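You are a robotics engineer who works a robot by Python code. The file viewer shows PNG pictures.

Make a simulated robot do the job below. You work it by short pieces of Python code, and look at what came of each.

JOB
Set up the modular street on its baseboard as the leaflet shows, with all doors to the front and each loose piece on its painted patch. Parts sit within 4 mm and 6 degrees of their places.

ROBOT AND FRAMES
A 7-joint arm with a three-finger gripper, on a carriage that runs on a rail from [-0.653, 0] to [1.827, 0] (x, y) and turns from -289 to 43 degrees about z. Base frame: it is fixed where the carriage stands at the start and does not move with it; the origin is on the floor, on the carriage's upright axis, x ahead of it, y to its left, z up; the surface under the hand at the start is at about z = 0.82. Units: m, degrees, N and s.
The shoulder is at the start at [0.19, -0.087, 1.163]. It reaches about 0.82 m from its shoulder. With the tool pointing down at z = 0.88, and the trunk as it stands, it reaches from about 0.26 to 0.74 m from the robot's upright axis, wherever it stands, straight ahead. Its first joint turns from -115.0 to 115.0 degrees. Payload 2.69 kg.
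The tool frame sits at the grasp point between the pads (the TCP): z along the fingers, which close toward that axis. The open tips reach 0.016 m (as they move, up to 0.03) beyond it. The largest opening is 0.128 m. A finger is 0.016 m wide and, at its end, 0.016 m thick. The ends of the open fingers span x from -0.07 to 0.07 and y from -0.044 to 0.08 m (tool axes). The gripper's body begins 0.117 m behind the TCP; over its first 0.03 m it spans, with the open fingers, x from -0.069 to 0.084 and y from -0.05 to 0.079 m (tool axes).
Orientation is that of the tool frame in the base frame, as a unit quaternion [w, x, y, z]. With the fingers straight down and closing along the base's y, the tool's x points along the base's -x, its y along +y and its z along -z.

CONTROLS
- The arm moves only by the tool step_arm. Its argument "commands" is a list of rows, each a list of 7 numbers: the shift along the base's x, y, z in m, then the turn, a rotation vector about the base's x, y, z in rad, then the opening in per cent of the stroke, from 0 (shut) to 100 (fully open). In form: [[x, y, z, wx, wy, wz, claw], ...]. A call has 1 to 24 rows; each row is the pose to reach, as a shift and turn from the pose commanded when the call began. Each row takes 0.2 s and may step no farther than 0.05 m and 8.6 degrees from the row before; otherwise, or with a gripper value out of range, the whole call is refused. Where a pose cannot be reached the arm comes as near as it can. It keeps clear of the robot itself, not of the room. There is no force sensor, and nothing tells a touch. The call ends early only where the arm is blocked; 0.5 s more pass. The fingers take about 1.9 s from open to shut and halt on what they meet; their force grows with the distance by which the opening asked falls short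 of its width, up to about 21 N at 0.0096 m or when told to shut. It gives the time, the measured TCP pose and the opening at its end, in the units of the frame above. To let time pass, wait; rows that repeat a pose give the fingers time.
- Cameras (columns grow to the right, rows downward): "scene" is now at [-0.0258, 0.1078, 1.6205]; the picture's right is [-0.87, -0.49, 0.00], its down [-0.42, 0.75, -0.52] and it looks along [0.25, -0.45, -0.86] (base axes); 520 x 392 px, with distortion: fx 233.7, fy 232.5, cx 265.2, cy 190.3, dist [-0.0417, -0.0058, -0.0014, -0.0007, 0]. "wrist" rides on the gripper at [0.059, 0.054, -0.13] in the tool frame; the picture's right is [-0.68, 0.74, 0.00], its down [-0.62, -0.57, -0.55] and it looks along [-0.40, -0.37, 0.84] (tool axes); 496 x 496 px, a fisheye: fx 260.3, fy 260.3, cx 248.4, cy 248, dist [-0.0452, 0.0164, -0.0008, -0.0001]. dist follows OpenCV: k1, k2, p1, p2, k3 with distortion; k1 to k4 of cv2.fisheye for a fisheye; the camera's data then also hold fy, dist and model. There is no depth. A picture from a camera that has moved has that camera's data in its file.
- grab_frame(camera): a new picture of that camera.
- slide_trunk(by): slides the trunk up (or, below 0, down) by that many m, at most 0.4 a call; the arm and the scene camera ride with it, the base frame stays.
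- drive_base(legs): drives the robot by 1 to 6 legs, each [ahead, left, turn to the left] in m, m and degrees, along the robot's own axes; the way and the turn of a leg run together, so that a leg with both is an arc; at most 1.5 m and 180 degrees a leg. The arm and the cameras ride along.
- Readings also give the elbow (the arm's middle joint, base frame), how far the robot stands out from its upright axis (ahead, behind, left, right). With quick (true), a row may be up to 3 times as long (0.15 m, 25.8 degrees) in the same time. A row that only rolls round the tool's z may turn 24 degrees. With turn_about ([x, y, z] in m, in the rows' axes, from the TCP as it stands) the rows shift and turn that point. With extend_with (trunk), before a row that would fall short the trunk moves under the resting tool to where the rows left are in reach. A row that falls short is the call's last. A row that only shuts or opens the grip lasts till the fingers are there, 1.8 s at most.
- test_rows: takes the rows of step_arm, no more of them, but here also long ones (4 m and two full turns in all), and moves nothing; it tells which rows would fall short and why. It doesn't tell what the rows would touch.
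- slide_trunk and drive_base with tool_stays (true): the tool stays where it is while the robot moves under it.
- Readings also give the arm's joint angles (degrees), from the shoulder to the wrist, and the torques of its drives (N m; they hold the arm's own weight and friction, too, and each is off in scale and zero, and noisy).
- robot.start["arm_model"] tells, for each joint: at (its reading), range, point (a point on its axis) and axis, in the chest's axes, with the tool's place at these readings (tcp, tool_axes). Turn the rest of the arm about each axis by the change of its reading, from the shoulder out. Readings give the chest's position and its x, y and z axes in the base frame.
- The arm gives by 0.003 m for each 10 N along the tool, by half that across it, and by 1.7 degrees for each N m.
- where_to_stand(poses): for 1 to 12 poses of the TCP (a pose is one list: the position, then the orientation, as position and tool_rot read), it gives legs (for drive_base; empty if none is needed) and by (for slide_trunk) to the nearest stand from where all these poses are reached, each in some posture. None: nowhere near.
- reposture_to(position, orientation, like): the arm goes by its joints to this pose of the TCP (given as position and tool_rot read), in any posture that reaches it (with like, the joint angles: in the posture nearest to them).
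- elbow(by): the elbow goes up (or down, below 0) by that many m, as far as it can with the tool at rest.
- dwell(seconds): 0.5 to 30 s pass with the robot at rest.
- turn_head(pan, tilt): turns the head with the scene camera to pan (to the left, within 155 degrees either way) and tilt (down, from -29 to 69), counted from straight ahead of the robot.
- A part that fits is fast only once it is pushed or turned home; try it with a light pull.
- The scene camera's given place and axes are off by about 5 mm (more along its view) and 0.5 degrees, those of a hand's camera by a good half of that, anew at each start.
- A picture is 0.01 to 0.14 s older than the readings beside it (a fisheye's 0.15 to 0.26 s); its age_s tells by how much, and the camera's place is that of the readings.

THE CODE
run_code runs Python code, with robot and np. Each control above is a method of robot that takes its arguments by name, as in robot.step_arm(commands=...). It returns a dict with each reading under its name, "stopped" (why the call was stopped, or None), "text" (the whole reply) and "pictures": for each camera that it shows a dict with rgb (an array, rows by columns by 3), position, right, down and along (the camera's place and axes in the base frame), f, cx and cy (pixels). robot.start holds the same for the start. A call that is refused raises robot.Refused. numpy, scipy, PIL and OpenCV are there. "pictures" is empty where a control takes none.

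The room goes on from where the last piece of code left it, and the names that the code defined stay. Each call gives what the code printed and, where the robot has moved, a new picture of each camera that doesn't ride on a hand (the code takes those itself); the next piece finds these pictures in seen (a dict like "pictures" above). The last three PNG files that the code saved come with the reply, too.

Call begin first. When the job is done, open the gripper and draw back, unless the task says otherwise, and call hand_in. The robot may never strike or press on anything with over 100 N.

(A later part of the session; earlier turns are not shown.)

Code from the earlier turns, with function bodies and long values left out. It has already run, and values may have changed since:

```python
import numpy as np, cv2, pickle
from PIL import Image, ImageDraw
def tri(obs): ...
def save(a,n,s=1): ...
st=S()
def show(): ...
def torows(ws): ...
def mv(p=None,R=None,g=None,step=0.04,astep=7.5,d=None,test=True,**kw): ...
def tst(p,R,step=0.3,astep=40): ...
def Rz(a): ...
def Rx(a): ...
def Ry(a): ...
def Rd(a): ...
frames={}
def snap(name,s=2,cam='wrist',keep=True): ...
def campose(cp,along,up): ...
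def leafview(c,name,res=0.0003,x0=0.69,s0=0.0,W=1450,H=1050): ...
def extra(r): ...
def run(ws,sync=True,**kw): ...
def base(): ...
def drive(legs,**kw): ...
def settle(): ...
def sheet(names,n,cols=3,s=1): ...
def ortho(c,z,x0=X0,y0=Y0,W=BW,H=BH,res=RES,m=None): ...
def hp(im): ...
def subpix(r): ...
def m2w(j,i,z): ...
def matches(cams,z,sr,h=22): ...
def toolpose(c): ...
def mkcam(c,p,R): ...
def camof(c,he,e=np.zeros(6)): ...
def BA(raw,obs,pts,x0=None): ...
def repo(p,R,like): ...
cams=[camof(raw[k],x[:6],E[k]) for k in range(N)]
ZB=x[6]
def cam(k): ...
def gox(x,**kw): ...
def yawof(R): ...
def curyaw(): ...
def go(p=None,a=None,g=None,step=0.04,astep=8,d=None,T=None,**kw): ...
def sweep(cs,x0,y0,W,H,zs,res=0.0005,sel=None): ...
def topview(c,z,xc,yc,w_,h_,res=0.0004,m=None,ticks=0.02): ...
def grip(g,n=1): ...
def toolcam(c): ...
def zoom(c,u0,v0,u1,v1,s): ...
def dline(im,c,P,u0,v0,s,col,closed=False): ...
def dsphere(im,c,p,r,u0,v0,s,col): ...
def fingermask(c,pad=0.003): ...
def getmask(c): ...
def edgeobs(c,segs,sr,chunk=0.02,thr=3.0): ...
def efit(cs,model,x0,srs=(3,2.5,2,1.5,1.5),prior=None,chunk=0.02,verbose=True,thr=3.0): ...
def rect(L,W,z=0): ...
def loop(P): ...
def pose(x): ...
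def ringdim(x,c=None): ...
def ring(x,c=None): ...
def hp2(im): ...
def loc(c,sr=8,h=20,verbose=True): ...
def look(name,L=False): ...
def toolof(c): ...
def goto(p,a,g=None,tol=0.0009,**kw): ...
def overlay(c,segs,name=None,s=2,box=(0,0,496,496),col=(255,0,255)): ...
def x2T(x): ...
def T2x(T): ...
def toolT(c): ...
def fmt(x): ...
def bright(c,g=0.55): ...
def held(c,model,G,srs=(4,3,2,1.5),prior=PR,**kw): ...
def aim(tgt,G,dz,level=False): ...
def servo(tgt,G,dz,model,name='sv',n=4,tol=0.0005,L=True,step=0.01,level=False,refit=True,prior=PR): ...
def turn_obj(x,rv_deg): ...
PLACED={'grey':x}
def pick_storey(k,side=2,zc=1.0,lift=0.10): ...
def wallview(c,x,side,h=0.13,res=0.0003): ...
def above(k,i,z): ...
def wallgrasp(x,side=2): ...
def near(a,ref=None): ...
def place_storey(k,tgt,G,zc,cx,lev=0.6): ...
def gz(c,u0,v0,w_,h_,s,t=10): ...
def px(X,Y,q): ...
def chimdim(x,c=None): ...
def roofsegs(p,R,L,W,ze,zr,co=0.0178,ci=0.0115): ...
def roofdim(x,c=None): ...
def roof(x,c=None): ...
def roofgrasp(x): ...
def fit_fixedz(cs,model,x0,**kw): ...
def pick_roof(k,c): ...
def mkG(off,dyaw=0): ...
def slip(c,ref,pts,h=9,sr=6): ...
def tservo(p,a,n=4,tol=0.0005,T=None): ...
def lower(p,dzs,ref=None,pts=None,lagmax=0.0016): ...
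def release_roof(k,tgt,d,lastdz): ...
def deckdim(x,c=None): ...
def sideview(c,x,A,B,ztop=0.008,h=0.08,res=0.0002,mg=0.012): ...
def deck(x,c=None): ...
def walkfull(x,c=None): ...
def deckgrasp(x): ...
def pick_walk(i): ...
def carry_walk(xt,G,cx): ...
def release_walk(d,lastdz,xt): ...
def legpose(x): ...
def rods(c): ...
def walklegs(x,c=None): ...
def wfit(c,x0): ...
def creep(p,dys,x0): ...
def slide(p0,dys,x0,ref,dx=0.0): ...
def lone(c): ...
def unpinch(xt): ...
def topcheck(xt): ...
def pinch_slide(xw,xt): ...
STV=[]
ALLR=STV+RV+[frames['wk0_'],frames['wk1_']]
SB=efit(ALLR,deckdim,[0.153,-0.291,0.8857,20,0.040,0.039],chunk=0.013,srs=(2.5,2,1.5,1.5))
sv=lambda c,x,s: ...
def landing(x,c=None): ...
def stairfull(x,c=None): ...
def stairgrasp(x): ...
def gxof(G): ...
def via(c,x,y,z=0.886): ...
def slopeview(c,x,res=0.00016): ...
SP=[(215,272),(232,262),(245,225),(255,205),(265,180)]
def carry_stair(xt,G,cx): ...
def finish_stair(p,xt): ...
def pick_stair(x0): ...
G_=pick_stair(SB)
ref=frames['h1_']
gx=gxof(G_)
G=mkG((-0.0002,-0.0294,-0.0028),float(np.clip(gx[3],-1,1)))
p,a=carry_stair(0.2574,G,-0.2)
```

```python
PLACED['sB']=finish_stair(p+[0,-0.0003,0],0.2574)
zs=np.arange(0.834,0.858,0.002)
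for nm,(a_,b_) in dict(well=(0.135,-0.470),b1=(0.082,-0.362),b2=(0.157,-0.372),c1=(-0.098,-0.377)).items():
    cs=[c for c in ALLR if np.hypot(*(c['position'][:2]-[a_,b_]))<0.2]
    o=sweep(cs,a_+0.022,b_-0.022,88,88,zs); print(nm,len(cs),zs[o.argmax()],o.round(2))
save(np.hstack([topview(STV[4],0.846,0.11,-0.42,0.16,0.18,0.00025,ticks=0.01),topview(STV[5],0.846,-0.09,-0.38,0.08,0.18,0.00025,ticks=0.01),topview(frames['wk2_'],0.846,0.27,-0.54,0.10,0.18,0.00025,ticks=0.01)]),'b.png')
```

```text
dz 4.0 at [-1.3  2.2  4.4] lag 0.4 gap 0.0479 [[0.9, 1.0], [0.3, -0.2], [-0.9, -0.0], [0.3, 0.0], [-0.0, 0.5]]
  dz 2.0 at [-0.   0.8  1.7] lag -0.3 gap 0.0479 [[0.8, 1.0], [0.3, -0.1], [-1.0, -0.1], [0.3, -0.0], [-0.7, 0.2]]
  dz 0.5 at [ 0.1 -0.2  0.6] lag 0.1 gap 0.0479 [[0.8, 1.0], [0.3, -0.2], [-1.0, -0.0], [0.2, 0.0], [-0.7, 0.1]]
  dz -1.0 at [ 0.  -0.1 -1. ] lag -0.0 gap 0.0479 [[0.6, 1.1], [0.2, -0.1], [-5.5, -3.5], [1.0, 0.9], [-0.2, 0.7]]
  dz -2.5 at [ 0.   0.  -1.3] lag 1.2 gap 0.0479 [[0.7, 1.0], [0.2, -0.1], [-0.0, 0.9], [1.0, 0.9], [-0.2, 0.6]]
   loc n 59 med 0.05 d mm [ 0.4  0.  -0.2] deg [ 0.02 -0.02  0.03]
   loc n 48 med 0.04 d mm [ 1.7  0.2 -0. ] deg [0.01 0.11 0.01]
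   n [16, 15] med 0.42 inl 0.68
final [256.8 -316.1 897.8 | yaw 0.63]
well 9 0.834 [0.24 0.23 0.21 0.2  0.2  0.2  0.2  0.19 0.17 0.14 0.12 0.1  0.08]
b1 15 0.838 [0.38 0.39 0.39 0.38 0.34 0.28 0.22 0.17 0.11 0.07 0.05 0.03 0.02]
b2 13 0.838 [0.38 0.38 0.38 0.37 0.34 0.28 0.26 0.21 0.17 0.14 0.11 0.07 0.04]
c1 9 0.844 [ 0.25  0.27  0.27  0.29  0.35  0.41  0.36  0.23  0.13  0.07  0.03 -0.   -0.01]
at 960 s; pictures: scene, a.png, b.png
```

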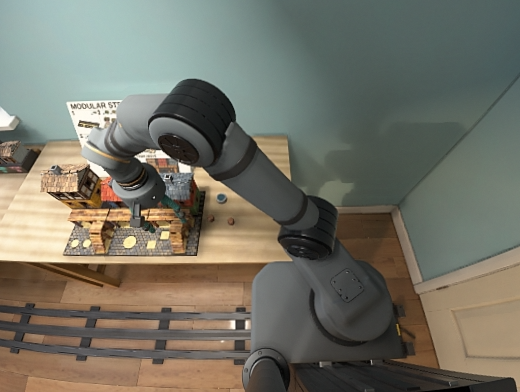

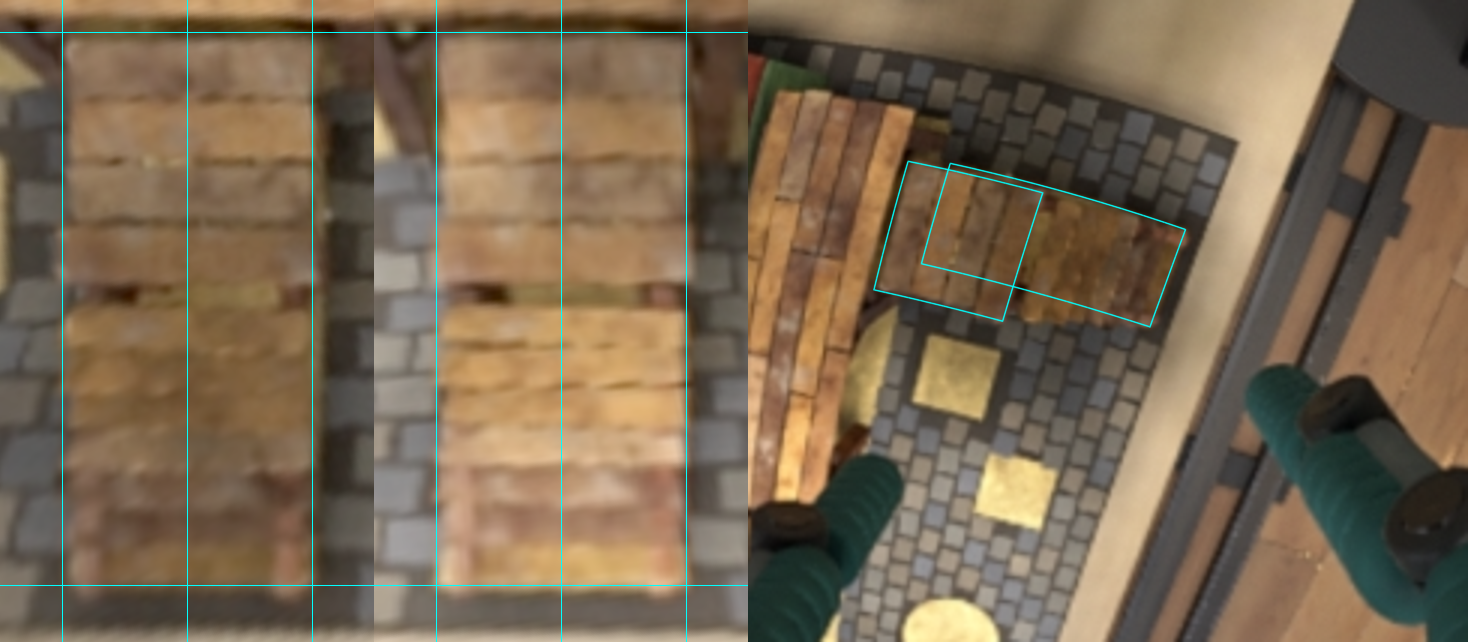

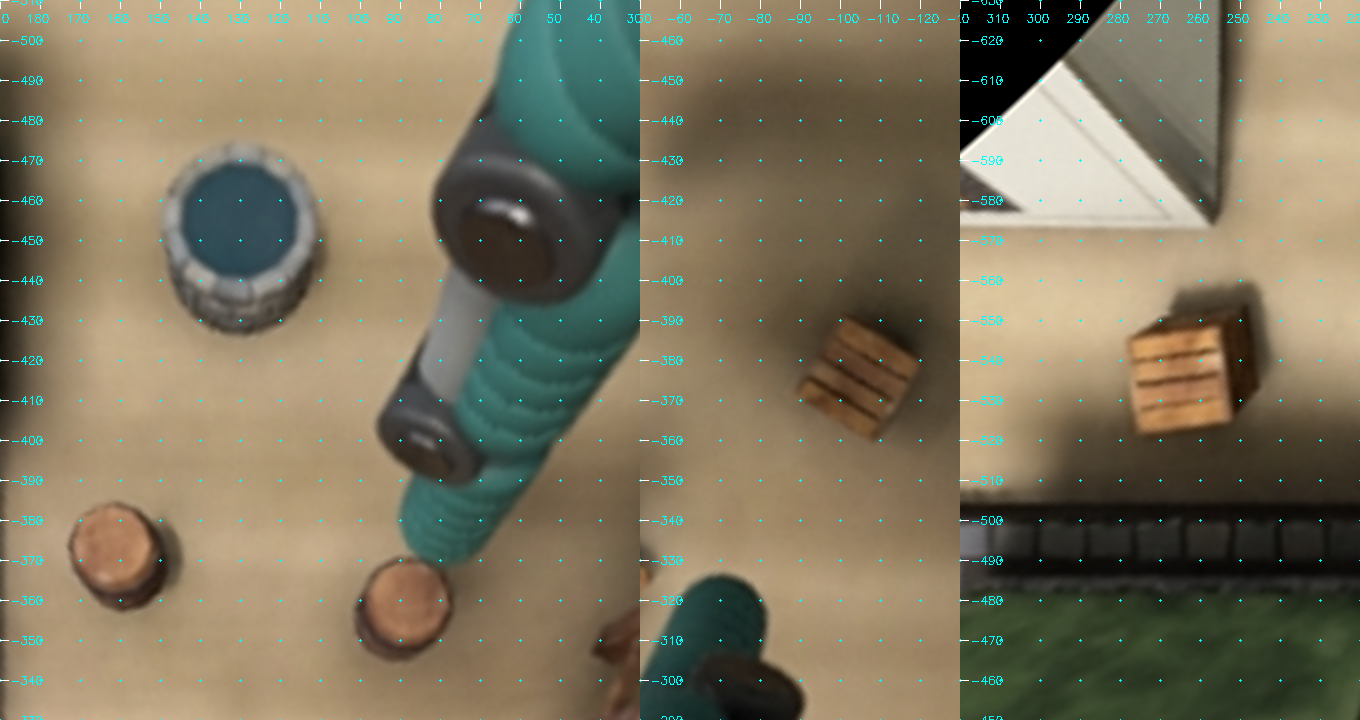

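```python
def circ(r,z=0,n=16):
    t=np.arange(n)*2*np.pi/n; r=r*(1+(np.pi/n)**2/3); return np.c_[r*np.cos(t),r*np.sin(t),np.full(n,z)]
def cirdim(x,c=None): return loop(circ(x[3],n=10)+x[:3])
def sqdim(x,c=None):
    p,R=pose(x[:4]); return loop(rect(x[4],x[4])@R.T+p)
def nearcs(a,b,r=0.2): return [c for c in ALLR+[frames['wk2_']] if np.hypot(*(c['position'][:2]-[a,b]))<r]
SM={}
SM['well']=efit(nearcs(0.13,-0.455),cirdim,[0.130,-0.455,0.846,0.0145],chunk=0.01,srs=(3,2.5,2,1.5)); print(SM['well'])
SM['b1']=efit(nearcs(0.088,-0.36),cirdim,[0.0878,-0.3595,0.848,0.010],chunk=0.01,srs=(3,2.5,2,1.5)); print(SM['b1'])
SM['b2']=efit(nearcs(0.162,-0.374),cirdim,[0.162,-0.374,0.848,0.010],chunk=0.01,srs=(3,2.5,2,1.5)); print(SM['b2'])
SM['c1']=efit(nearcs(-0.104,-0.376),sqdim,[-0.1045,-0.3757,0.8445,-31,0.023],chunk=0.01,srs=(3,2.5,2,1.5)); print(SM['c1'])
c2cs=[frames['wk2_']]+[cams[i] for i in (0,6,7,8,11)]
SM['c2']=efit(c2cs,sqdim,[0.265,-0.535,0.8445,8,0.023],chunk=0.01,srs=(3,2.5,2,1.5)); print(SM['c2'])
ims=[]
for k in ('g35','g20'):
    c=toolcam(frames[k]); im=zoom(c,165,160,345,310,5); r=c['gap']/2+0.008
    for an in (90,210,330):
        e=np.array([np.cos(np.radians(an)),np.sin(np.radians(an)),0]); tg=np.array([-e[1],e[0],0]); t=np.linspace(0,2*np.pi,20)
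        for s in (-1,1): dline(im,c,e*(r+0.004)+[0,0,-0.008]+s*0.0095*tg+0.0085*(np.outer(np.cos(t),e)+np.outer(np.sin(t),[0,0,1])),165,160,5,(255,255,0))
    ims.append(im)
save(np.hstack(ims),'a.png')
c=STV[0]; save(np.hstack([overlay(bright(c,.8),cirdim(SM['well'])+cirdim(SM['b1'])+cirdim(SM['b2']),None,6,(135,190,255,300),(0,255,255)),overlay(bright(STV[1],.8),cirdim(SM['well'])+cirdim(SM['b1'])+cirdim(SM['b2']),None,5,(125,140,265,272),(0,255,255))]),'b.png')
```

```text
n [6, 10, 10, 9, 0, 10, 8, 7, 10, 3] med 0.36 inl 0.66
[ 0.1302 -0.455   0.8459  0.0147]
   n [9, 9, 9, 6, 7, 1, 10, 10, 10, 7, 0, 0, 10, 2, 10] med 0.45 inl 0.71
[ 0.0887 -0.3605  0.8473  0.0101]
   n [2, 4, 6, 10, 10, 0, 10, 5, 1, 0, 1, 0, 1] med 0.26 inl 0.82
[ 0.1623 -0.3737  0.8484  0.0098]
   n [8, 8, 2, 7, 8, 8, 5, 0] med 0.37 inl 0.76
[ -0.1043  -0.3754   0.8457 -31.2798   0.0236]
   n [8, 8, 4, 0, 0, 8] med 0.11 inl 0.89
[ 0.2659 -0.5347  0.8446  7.6214  0.0241]
at 960 s; pictures: a.png, b.png
```

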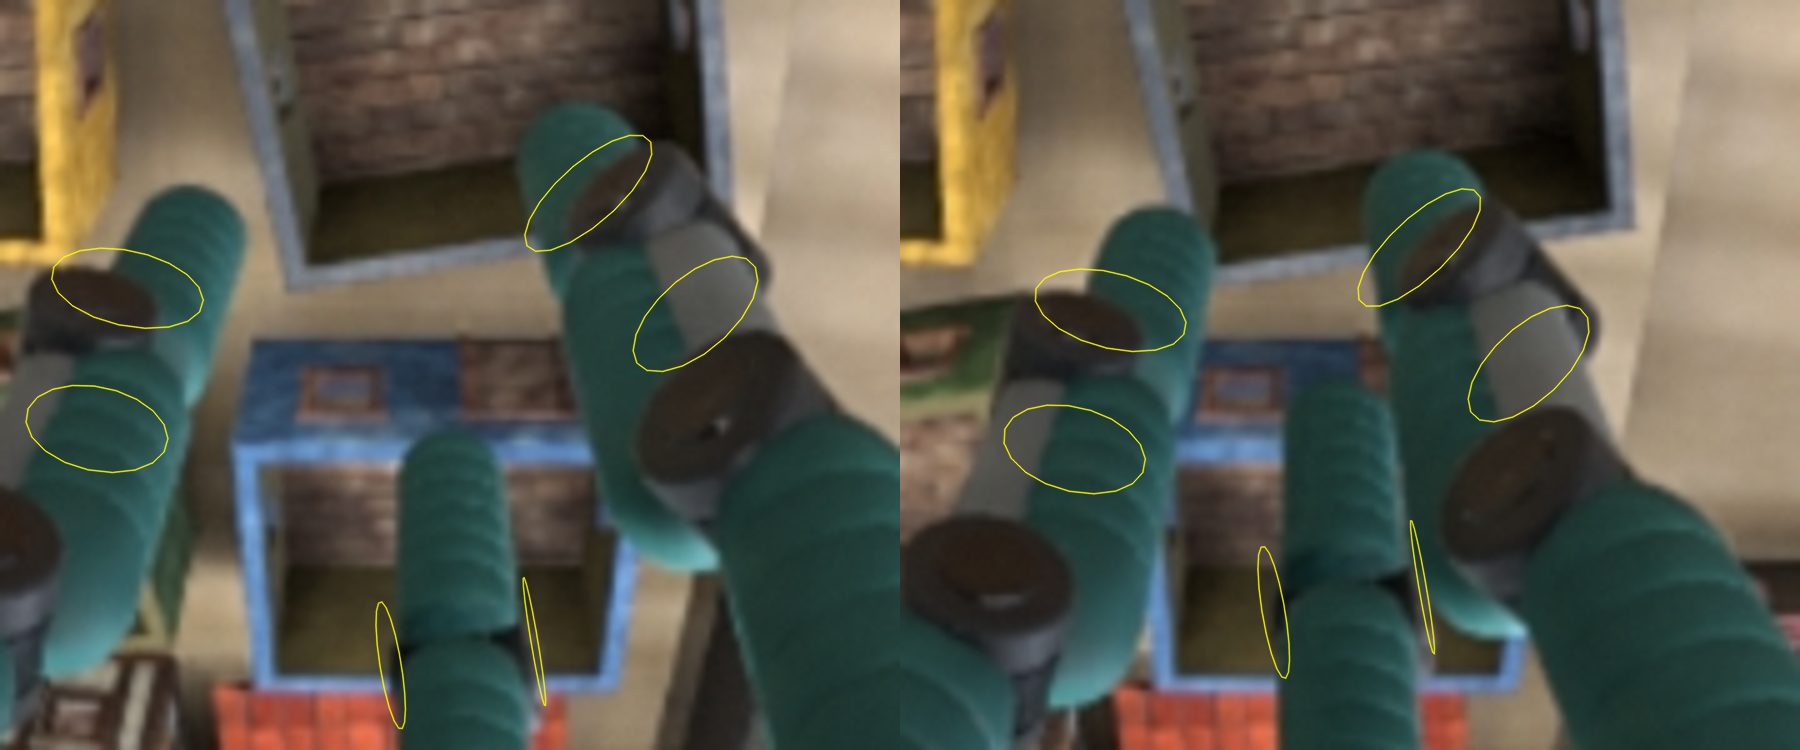

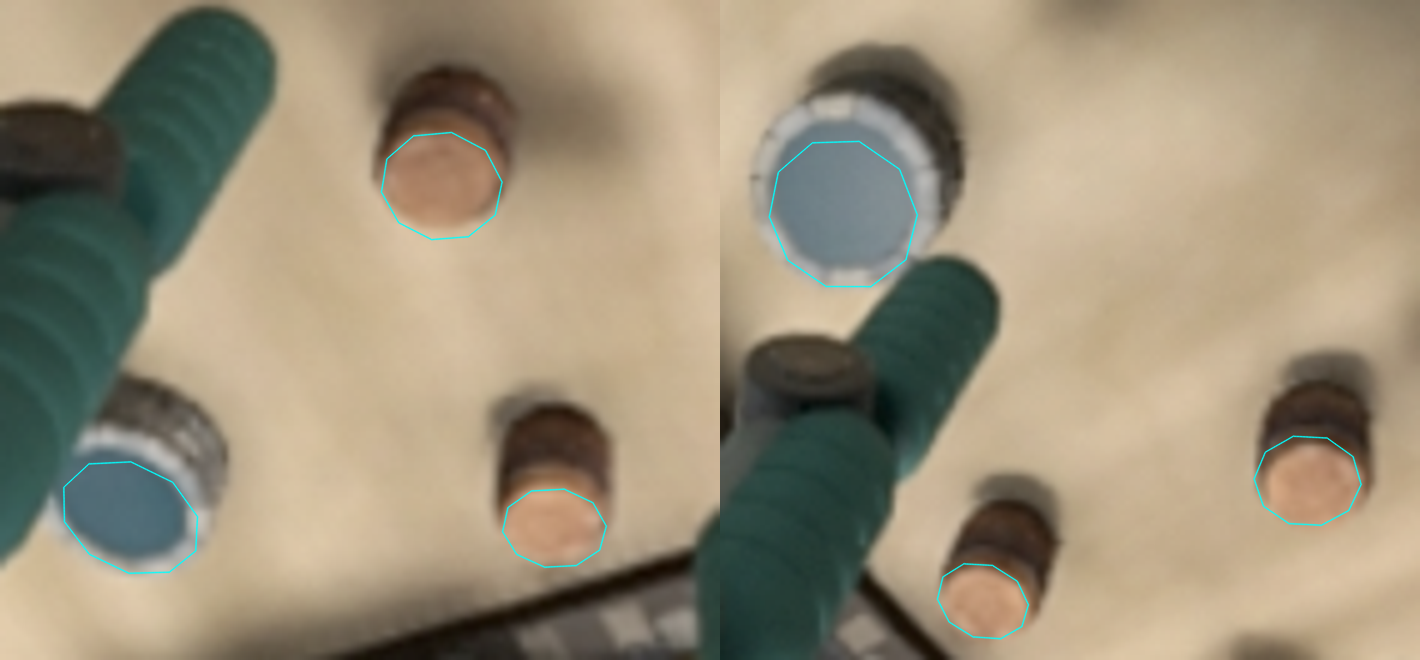

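```python
pw,e=tri([(STV[0],(130/6+134.6,502/6+189.6)),(STV[1],(125/5+124.6,190/5+139.6)),via(STV[4],0.130,-0.455,0.846)]); print(pw,e)
SM['well']=efit(nearcs(0.13,-0.455),cirdim,[*pw,0.0147],chunk=0.01,srs=(2,1.5,1.5)); print(SM['well'])
ims=[]
for k,x0_,s0_ in [('leaf3',0.338,0.118),('leaf3',0.385,0.255),('leaf1',0.385,0.245)]:
    leafview(cam(k),'tmp_.png',res=0.0001,x0=x0_,s0=s0_,W=620,H=450); ims.append(np.array(Image.open('tmp_.png')))
import os; os.remove('tmp_.png')
save(np.hstack([bright({'rgb':i},0.8)['rgb'] for i in ims]),'a.png')
```

```text
[ 0.1301 -0.4581  0.8394] [array([-0.7,  0.1]), array([-0.4,  0.2]), array([-0.8, -0.5])]
   n [9, 10, 10, 10, 0, 10, 10, 10, 10, 5] med 0.25 inl 0.79
[ 0.1306 -0.4588  0.8402  0.015 ]
at 960 s; pictures: a.png
```

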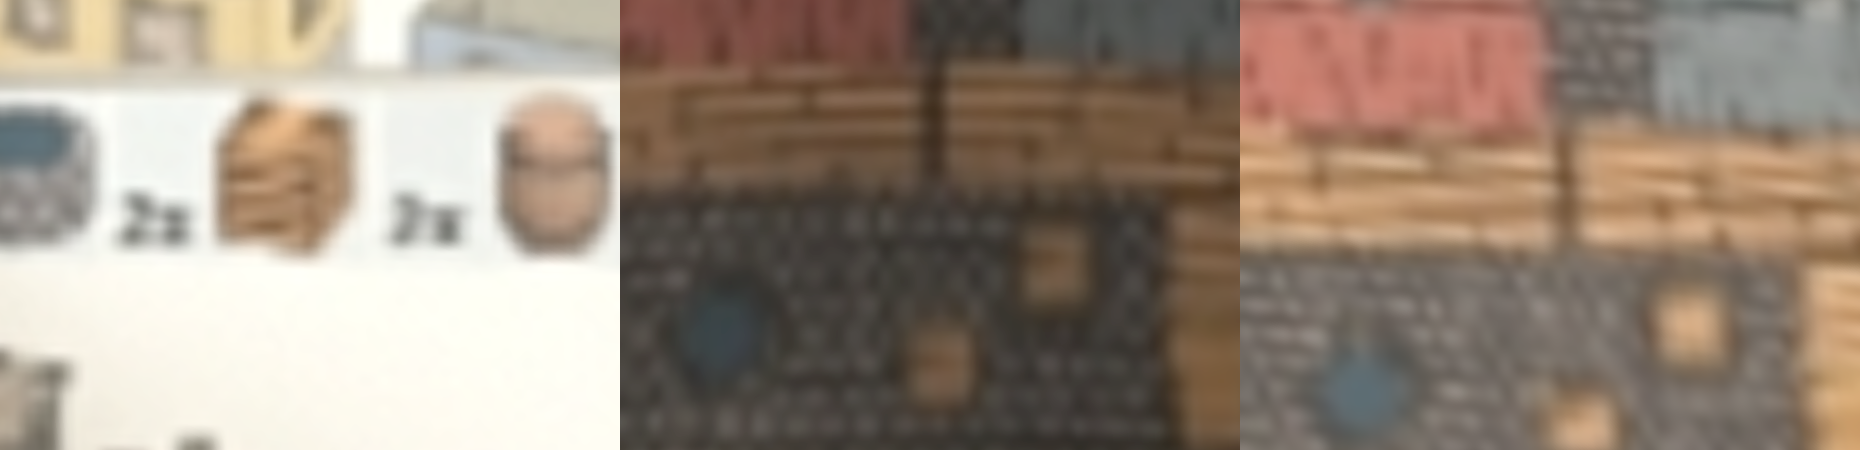

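```python
def pick_round(k,dia,tz,a=0):
    x0=SM[k]; g0=(dia+0.014)/0.00128; gp=np.r_[x0[:2],tz]
    go((st.p[0],st.p[1],max(st.p[2],0.97))); go(np.r_[gp[:2],st.p[2]],a,g0); c=goto(gp+[0,0,0.04],a)
    y=efit([c],lambda y,c:cirdim(np.r_[y,x0[2:4]]),x0[:2],chunk=0.01); print(k,y,x0[:2]); assert np.abs(y-x0[:2]).max()<0.003
    gp[:2]=(y+x0[:2])/2; cb=goto(gp,a,step=0.008); show(); tzm=toolof(cb)[0][2]
    grip((dia+0.003)/0.00128); gap=grip(max(0,(dia-0.012)/0.00128),2); print('gap',gap); assert abs(gap-dia)<0.005
    c0=look('h0'); tzm=(tzm+toolof(c0)[0][2])/2; go(d=(0,0,0.010),step=0.005); c=look('h1'); print(st.r['finger_gap'])
    tp,tR=toolof(c)
    save(np.hstack([overlay(bright(cb,.8),cirdim(np.r_[gp[:2],x0[2:4]]),None,5,(170,150,330,310),(0,255,255)),overlay(bright(c,.8),cirdim(np.r_[tp[:2],tp[2]+x0[2]-tzm,x0[3]]),None,5,(170,150,330,310),(0,255,255))]),'b.png')
    return tzm
def carry_small(p,a,cx):
    go((st.p[0],st.p[1],0.98),step=0.025); go((st.p[0],-0.28,0.98),a,step=0.025)
    if abs(cx-base()[0])>0.02: go((base()[0]+0.44,-0.28,0.98),a,step=0.025); gox(cx)
    go(np.r_[p[:2],0.98],a,step=0.025); tservo(np.r_[p[:2],0.945],a,n=3,tol=0.0007); go(p+[0,0,0.01]+np.r_[(st.p-toolof(frames['sv_'])[0])[:2],0],a,step=0.01); show()
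    c=tservo(p+[0,0,0.006],a,n=3); return c
go((0.13,-0.30,1.03),0,42); gox(-0.17,tool_stays=True)
tzm=pick_round('well',0.039,0.855); print(tzm)
```

```text
base [-0.1704, 0.0037, -90.2] None
   n [10] med 0.24 inl 0.60
well [ 0.1315 -0.4587] [ 0.1306 -0.4588]
t 969.4 p [ 0.1299 -0.4586  0.8547] cmd-meas mm [ 1.2 -0.1  0.3] rot [ 0.1 -0.1  0.1] gap 0.0531 q [-6.6, -43.7, 49.0, 104.6, -8.3, 30.6, -47.3] stop None
gap 0.0366
0.0366
0.854674789213262
at 973 s; pictures: scene, b.png
```

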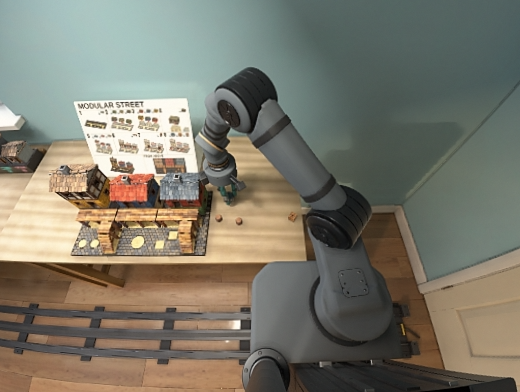

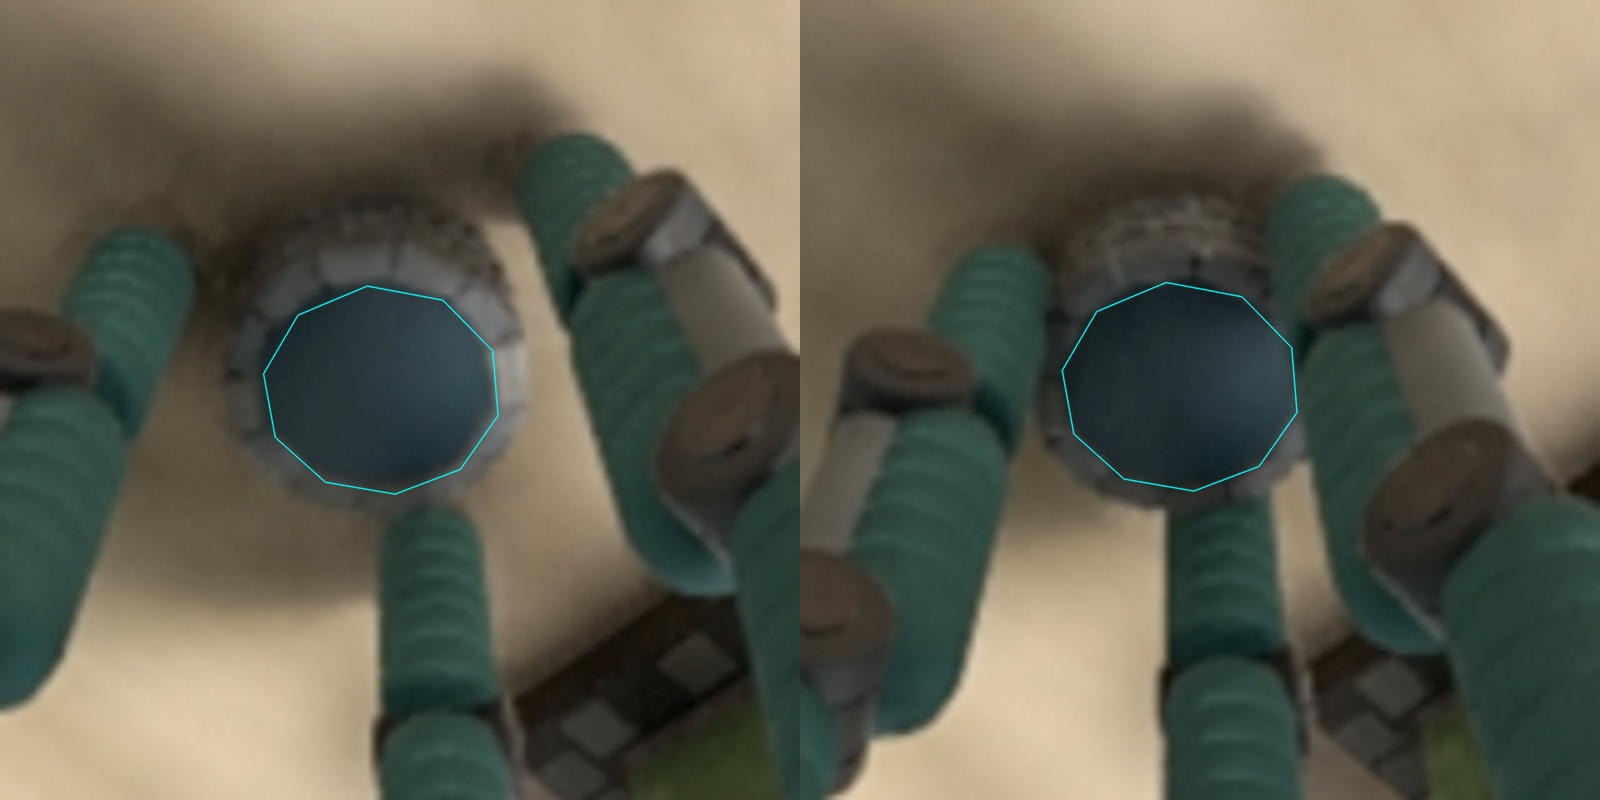

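```python
def put_small(p,gopen,gap):
    d=lower(p,[0.003,0.0012,-0.0003,-0.0018],lagmax=0.0011)
    mv(d=(0,0,0.0006)); grip((gap+0.0005)/0.00128); grip(gopen,2); mv(d=(0,0,0.075),step=0.01)
def check_round(k,xy,ztop,r):
    c1=look('v1',True); go((xy[0]+0.03,-0.30,0.99),-20,70); c2=look('v2',True)
    y=efit([c1,c2],lambda y,c:cirdim(np.r_[y,ztop,r]),xy,chunk=0.01); print('final',y*1e3,'err',((y-xy)*1e3).round(1)); PLACED[k]=y
    save(np.hstack([topview(c2,ztop,xy[0],xy[1],0.10,0.08,0.0002,ticks=0.01),topview(c2,ZB,xy[0],xy[1],0.10,0.08,0.0002,ticks=0.01)]),'a.png')
xy=np.array([0.4372,-0.2870]); p=np.r_[xy,tzm+0.0122]
c=carry_small(p,0,-0.03); put_small(p,37,0.0366); check_round('well',xy,0.8402+0.0122,0.015)
```

```text
base [-0.0295, -0.0036, -90.3] None
  err [ -0.3  -0.7 -35. ] [-0.08 -0.09 -0.05]
  err [0.2 0.1 0.2] [-0.21  0.2   0.03]
t 984.4 p [ 0.4362 -0.2867  0.8769] cmd-meas mm [ 0.9 -0.9 -0. ] rot [-0.3  0.1  0. ] gap 0.0366 q [-29.4, -47.8, 48.8, 96.9, -9.8, 39.7, -23.6] stop None
  err [ 0.8  0.4 -4.3] [-0.23  0.2   0.06]
  err [-0.1  0.2 -0.1] [ 0.4  -0.35  0.03]
  err [-0.1  0.1 -0.1] [-0.2   0.17 -0.01]
  dz 3.0 at [-0.2  0.4  2.6] lag -0.4 gap 0.0366 
  dz 1.2 at [0.  0.4 0.5] lag -0.7 gap 0.0366 
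  dz -0.3 at [0.  0.5 0.6] lag 0.9 gap 0.0366 
  dz -1.8 at [0.  0.5 0.5] lag 2.3 gap 0.0366 
   loc n 39 med 0.05 d mm [0.5 0.1 0.7] deg [ 0.   -0.    0.03]
   loc n 51 med 0.05 d mm [0.5 0.1 1.5] deg [ 0.01 -0.   -0.11]
   n [10, 10] med 0.15 inl 0.85
final [ 437.1557 -287.5291] err [-0.  -0.5]
at 997 s; pictures: scene, a.png
```

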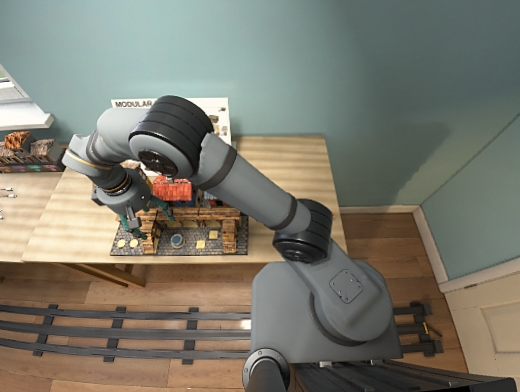

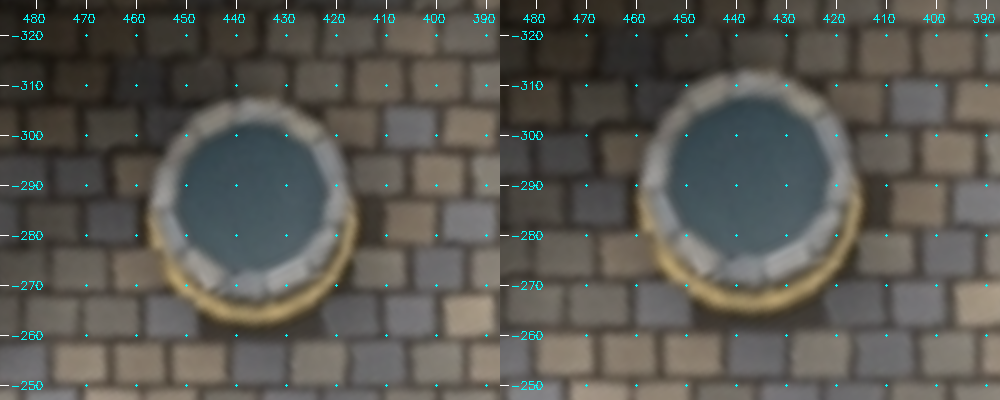

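```python
def sq(x,c=None):
    p,R=pose(x); return loop(rect(0.0238,0.0238)@R.T+p)
def cube(x,c=None):
    p,R=pose(x); A=rect(0.0238,0.0238)@R.T+p;B=rect(0.0238,0.0238,-0.024)@R.T+p; return loop(A)+loop(B)
def pick_crate(k,dyaw,off,g0,gapx,tz=0.8555,zc=0.97):
    x0=np.r_[SM[k][:2],0.845,SM[k][3]]
    gr=lambda x:(np.r_[x[:2],tz]+Rz(x[3]+dyaw)@[0,off,0],x[3]+dyaw)
    gp,ga=gr(x0); go((st.p[0],st.p[1],max(st.p[2],zc))); go(np.r_[gp[:2],st.p[2]],ga,g0); c=goto(gp+[0,0,0.04],ga)
    x=fit_fixedz([c],sq,x0,chunk=0.008); print(fmt(x),fmt(x0)); assert np.abs(x[:2]-x0[:2]).max()<0.003
    x=(x+x0)/2; gp,ga=gr(x); cb=goto(gp,ga,step=0.008); show()
    grip((gapx+0.003)/0.00128); gap=grip((gapx-0.012)/0.00128,2); print('gap',gap); assert abs(gap-gapx)<0.004
    c=look('h0'); x1=fit_fixedz([c],sq,x,chunk=0.008); G=np.linalg.inv(toolT(c))@x2T(x1); print('gripped',fmt(x1),fmt(gxof(G)))
    go(d=(0,0,0.010),step=0.005); c=look('h1'); print(st.r['finger_gap'],fmt(gxof(held(c,sq,G,prior=[.002,.002,.0003,3,.3,.3])[1])))
    save(np.hstack([overlay(bright(cb,.8),cube(x),None,6,(175,165,305,295),(0,255,255)),overlay(bright(c,.8),cube(T2x(toolT(c)@G)),None,6,(175,165,305,295),(0,255,255))]),'b.png')
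    return G
go((0.42,-0.29,1.0),-25,33); gox(-0.47)
G_=pick_crate('c1',0,0.01155,33,0.030)
```

```text
base [-0.4589, -0.0012, -89.9] None
   n [10] med 0.11 inl 0.90
[-105.5 -375.0 845.0 | yaw -31.80] [-104.3 -375.4 845.0 | yaw -31.28]
t 1006.2 p [-0.0982 -0.3647  0.8564] cmd-meas mm [-0.7 -0.7 -0.9] rot [ 0.   0.1 -0.3] gap 0.0426 q [-17.7, -45.8, 46.0, 112.5, -6.3, 24.9, -1.5] stop None
gap 0.0285
   n [1] med 0.00 inl 1.00
gripped [-104.2 -374.9 845.0 | yaw -38.08] [0.4 -11.9 -11.4 | yaw -6.52 tilt 0.00 -0.03]
   n [1] med 0.00 inl 1.00
0.0285 [0.4 -11.7 -11.4 | yaw -6.56 tilt 0.00 -0.03]
at 1015 s; pictures: scene, b.png
```

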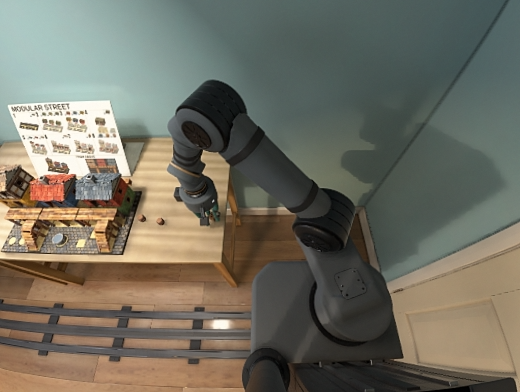

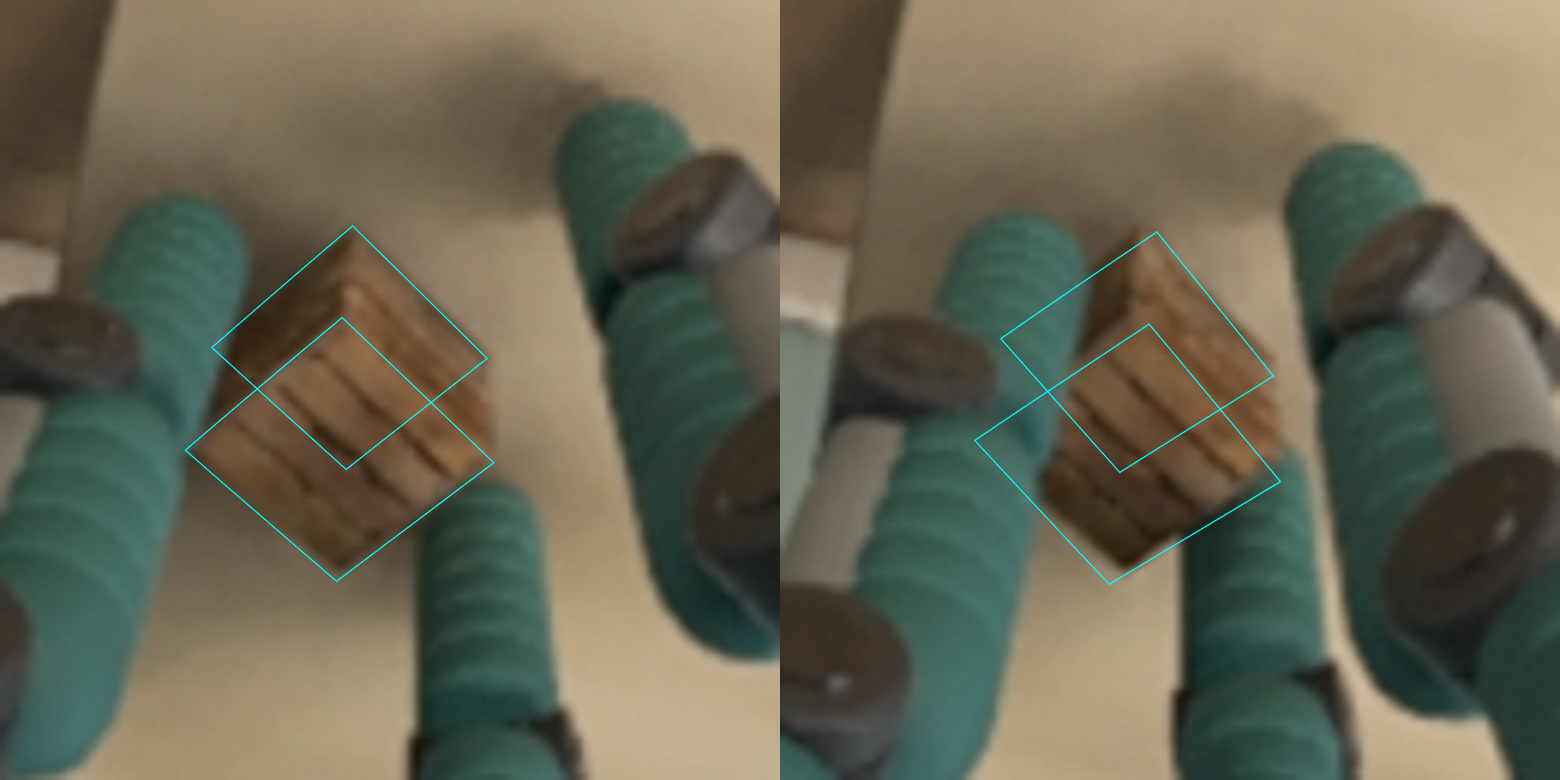

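```python
def put_small(p,gopen):
    d=lower(p,[0.003,0.0012,-0.0003,-0.0018],lagmax=0.0011)
    mv(d=(0,0,0.0006)); grip(gopen,2); settle(); print('open',st.r['finger_gap']); mv(d=(0,0,0.075),step=0.01)
def check_crate(k,xy):
    c1=look('v1',True); go((xy[0]+0.03,-0.30,0.99),-20,70); c2=look('v2',True); go((xy[0]+0.06,-0.27,0.99),50); c3=look('v3',True)
    x=fit_fixedz([c1,c2,c3],lambda x,c:sqdim(np.r_[x,0.023]),np.r_[xy,0.8568,0],chunk=0.008); print('final',fmt(x),'err',((x[:2]-xy)*1e3).round(1)); PLACED[k]=x
    save(np.hstack([topview(c2,0.8568,xy[0],xy[1],0.10,0.08,0.0002,ticks=0.01),topview(c3,0.8568,xy[0],xy[1],0.10,0.08,0.0002,ticks=0.01),topview(c3,ZB,xy[0],xy[1],0.10,0.08,0.0002,ticks=0.01)]),'a.png')
tzm=toolof(frames['h0_'])[0][2]; print(tzm)
xy=np.array([0.3177,-0.3121]); G=mkG((0,-0.0113,-0.011),0.3); p,R=aim(np.r_[xy+[0.0005,0],0.857,0],G,0); p[2]=tzm+0.0122; a=yawof(R)
c=carry_small(p,a,-0.14)
overlay(bright(c,.8),cube(T2x(toolT(c)@G)),'b.png',4,(120,120,370,350),(0,255,255))
```

```text
0.8563579988357928
base [-0.1391, 0.0012, -90.5] None
  err [  0.    1.5 -35.7] [0.21 0.26 0.08]
  err [ 0.  -0.3 -0.1] [-0.22 -0.3   0.04]
t 1040.4 p [ 0.3172 -0.2991  0.878 ] cmd-meas mm [ 1.1 -0.6  0.6] rot [ 0.2 -0.1 -0.1] gap 0.0285 q [-29.0, -46.4, 47.7, 98.9, -10.2, 38.6, -24.3] stop None
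  err [ 0.8 -0.7 -4.2] [0.22 0.07 0.03]
  err [-0.2  0.4 -0.1] [0.24 0.04 0.03]
at 1043 s; pictures: scene, b.png
```

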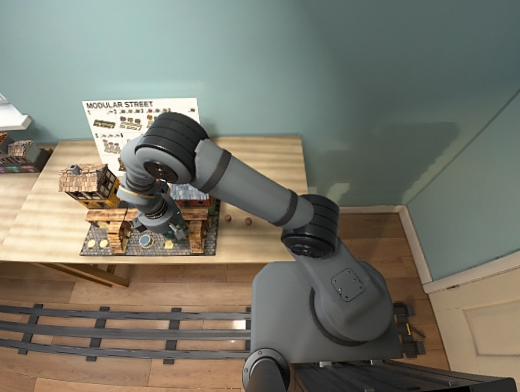

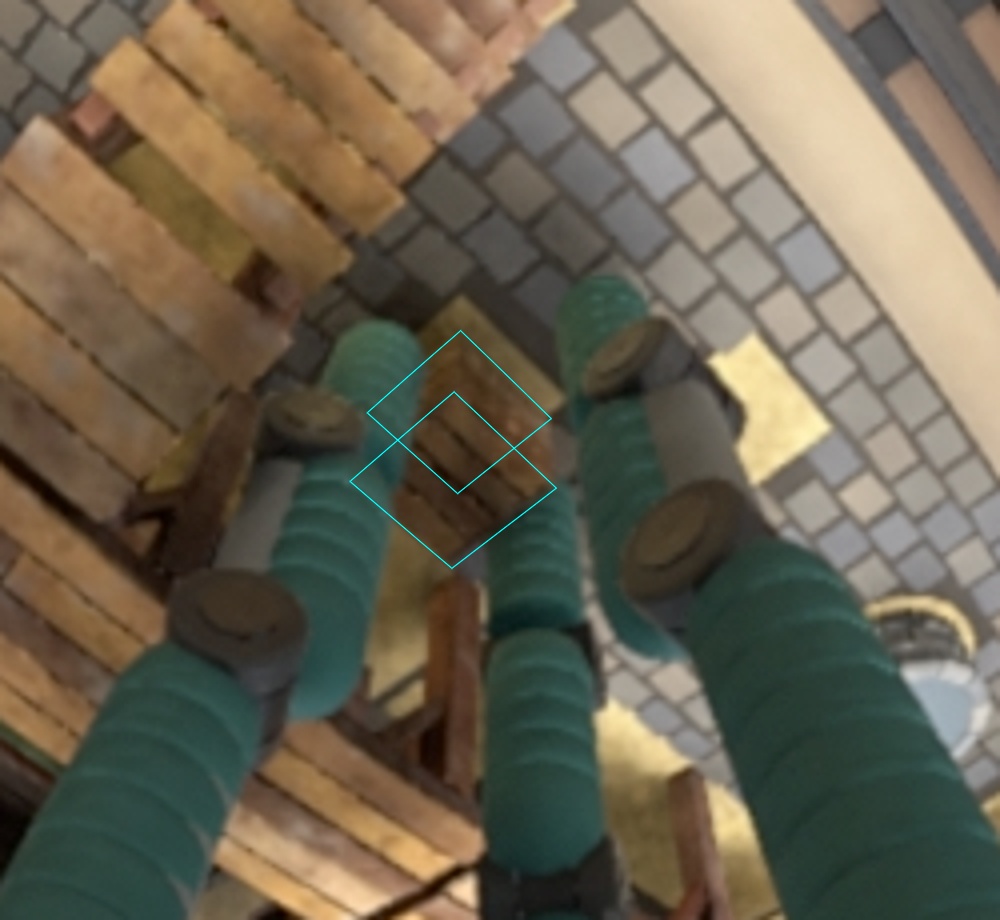

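```python
put_small(p,25.5); check_crate('c1',xy)
x=fit_fixedz([frames['v2_'],frames['v3_']],landing,PLACED['sB'],chunk=0.01); print('stairs',fmt(x),fmt(PLACED['sB']))
```

```text
dz 3.0 at [0.1 0.7 3.6] lag 0.6 gap 0.0285 
  dz 1.2 at [ 0.  -0.3  1.5] lag 0.3 gap 0.0285 
  dz -0.3 at [ 0.9 -0.2 -0.1] lag 0.2 gap 0.0285 
  dz -1.8 at [ 0.5 -0.2 -0.1] lag 1.7 gap 0.0285 
open 0.0326
   loc n 26 med 0.06 d mm [ 0.2 -0.3 -0.1] deg [-0.01  0.04 -0.06]
   loc n 36 med 0.06 d mm [0.  0.  0.7] deg [ 0.01 -0.    0.  ]
   loc n 62 med 0.06 d mm [-0.3 -0.3 -0.2] deg [-0.01  0.04  0.09]
   n [11, 10, 12] med 0.20 inl 0.79
final [317.9 -312.5 856.8 | yaw -1.17] err [ 0.2 -0.4]
   n [16, 16] med 0.32 inl 0.84
stairs [256.5 -316.0 897.8 | yaw -0.23] [256.8 -316.1 897.8 | yaw 0.63]
at 1062 s; pictures: scene, a.png
```

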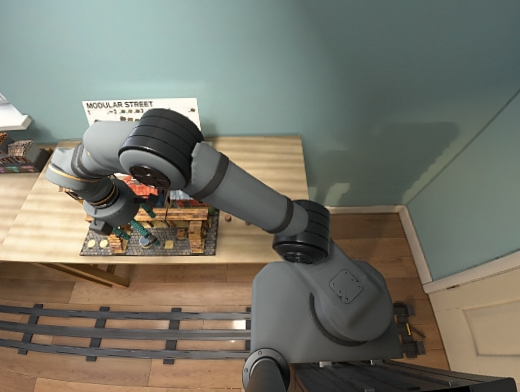

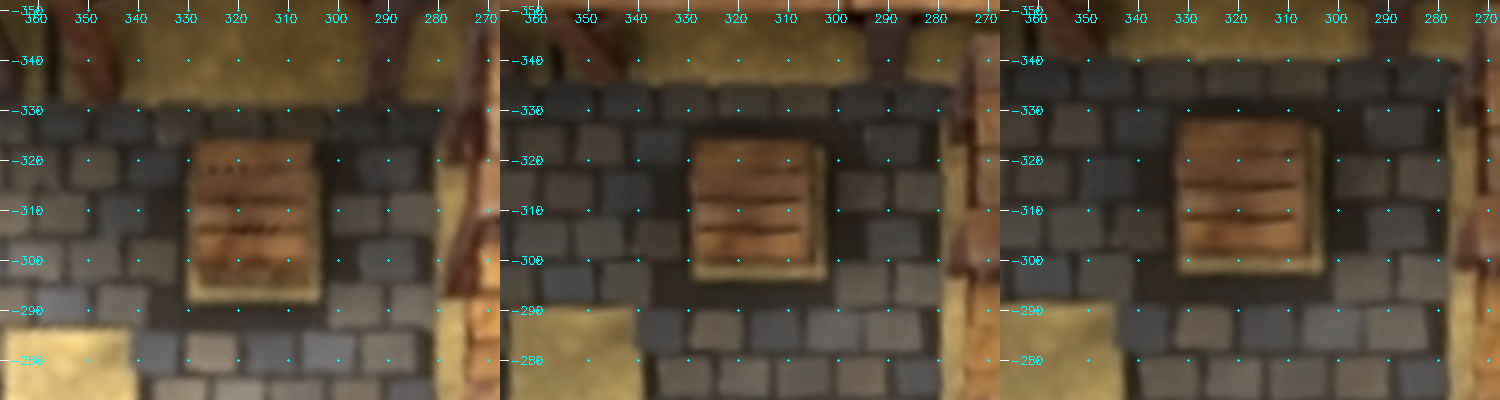

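```python
go((0.33,-0.28,1.09),0,29); go((0.17,-0.40,1.09),0); gox(-0.02,tool_stays=True); go((0.17,-0.42,1.09),-172.4); show()
go((0.2656,-0.532,1.08)); c=goto((0.2656,-0.532,0.93),-172.4,step=0.02); show()
x=fit_fixedz([c],sq,np.r_[SM['c2'][:2],0.845,SM['c2'][3]],chunk=0.008); print(fmt(x))
overlay(bright(c,.8),cube(x)+roof(np.r_[PLACED['roof_slate'][:2],1.015,0])[8:]+[(np.array([0.257,-0.571,0.822]),np.array([0.5,-0.571,0.822]))],'a.png',2,col=(0,255,255))
```

```text
base [-0.0155, 0.0026, -90.4] None
t 1074.0 p [ 0.1705 -0.4191  1.0905] cmd-meas mm [-0.5 -0.9 -0.5] rot [-0.4  0.3 -0.2] gap 0.0372 q [-27.9, 0.0, -1.0, 120.5, -19.3, 71.3, 89.9] stop None
t 1079.6 p [ 0.2641 -0.5317  0.9303] cmd-meas mm [ 1.5 -0.3 -0.3] rot [-0.1  0.2  0.1] gap 0.0372 q [-31.9, 1.1, 40.6, 98.0, -12.2, 48.3, 100.1] stop None
   n [10] med 0.16 inl 0.90
[266.3 -535.0 845.0 | yaw 8.02]
at 1080 s; pictures: scene, a.png
```

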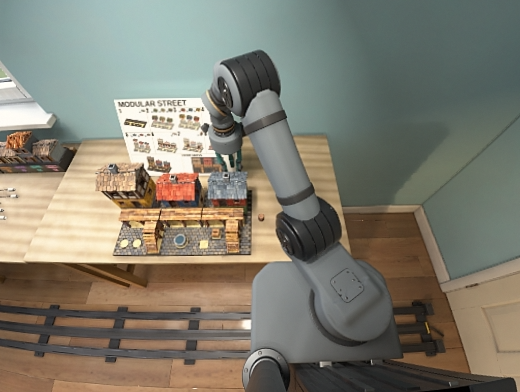

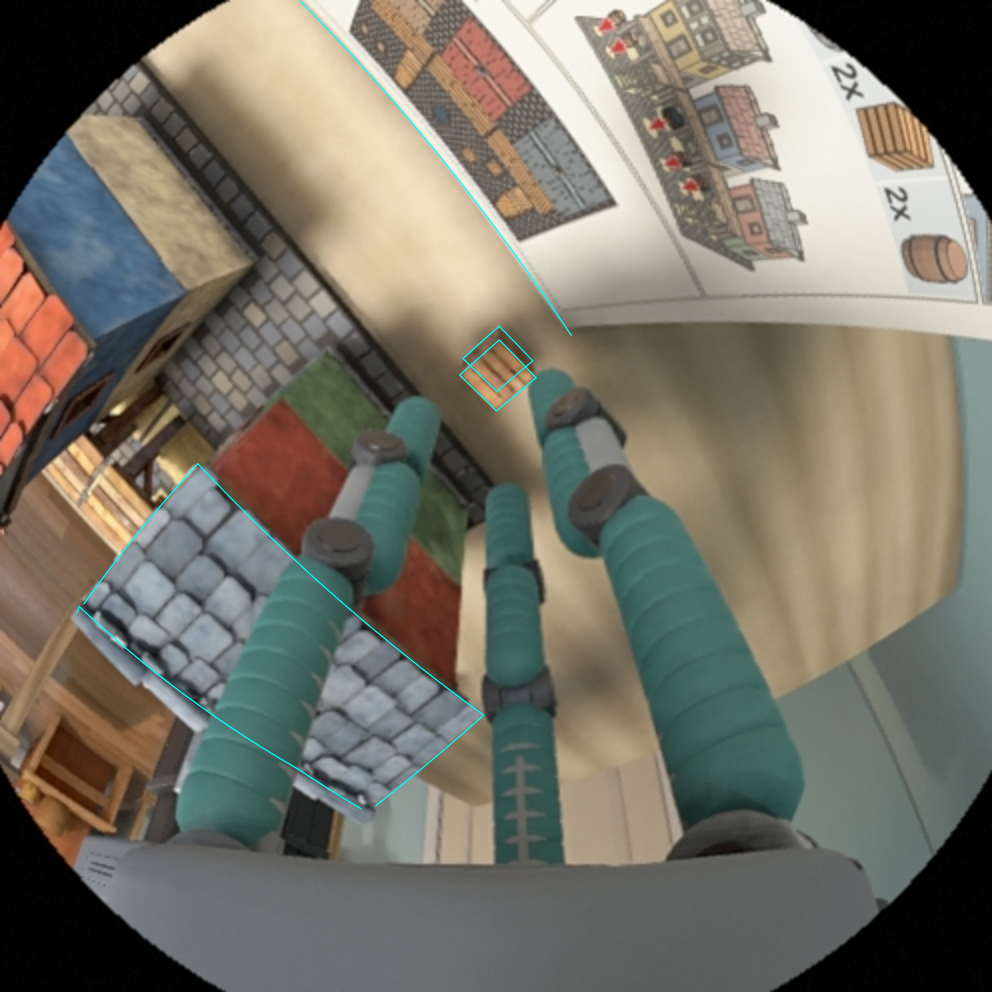

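```python
cl=c
SM['c2'][:2]=(SM['c2'][:2]+x[:2])/2; SM['c2'][3]=7.8
x0=np.r_[SM['c2'][:2],0.845,7.8]; ga=7.8-180; gp=np.r_[x0[:2],0.858]+Rz(ga)@[0,-0.0026,0]
goto(gp+[0,0,0.03],ga,step=0.012); cb=goto(gp,ga,step=0.006); show()
grip(24); gap=grip(12,2); print(gap); assert 0.024<gap<0.032
c0=look('h0'); tzm=(toolof(c0)[0][2]+toolof(cb)[0][2])/2; go(d=(0,0,0.012),step=0.005); c=look('h1'); print(st.r['finger_gap'],tzm)
G=mkG((0,0.0026,0.845-tzm),0)
save(np.hstack([overlay(bright(cb,.8),cube(x0),None,6,(175,165,305,295),(0,255,255)),overlay(bright(c,.8),cube(T2x(toolT(c)@G)),None,6,(175,165,305,295),(0,255,255))]),'b.png')
ims=[]
for cc,x0_,s0_ in [(cl,0.338,0.113),(cb,0.385,0.255)]:
    leafview(cc,'tmp_.png',res=0.0001,x0=x0_,s0=s0_,W=720,H=450); ims.append(np.array(Image.open('tmp_.png')))
os.remove('tmp_.png'); save(np.hstack(ims),'a.png')
```

```text
t 1084.9 p [ 0.2641 -0.5316  0.8582] cmd-meas mm [ 1.6 -0.6 -0.2] rot [-0.2  0.1 -0.1] gap 0.0372 q [-32.5, 1.7, 51.1, 98.0, -8.8, 36.1, 102.8] stop None
0.0299
0.0299 0.8574489666284341
at 1088 s; pictures: scene, b.png, a.png
```

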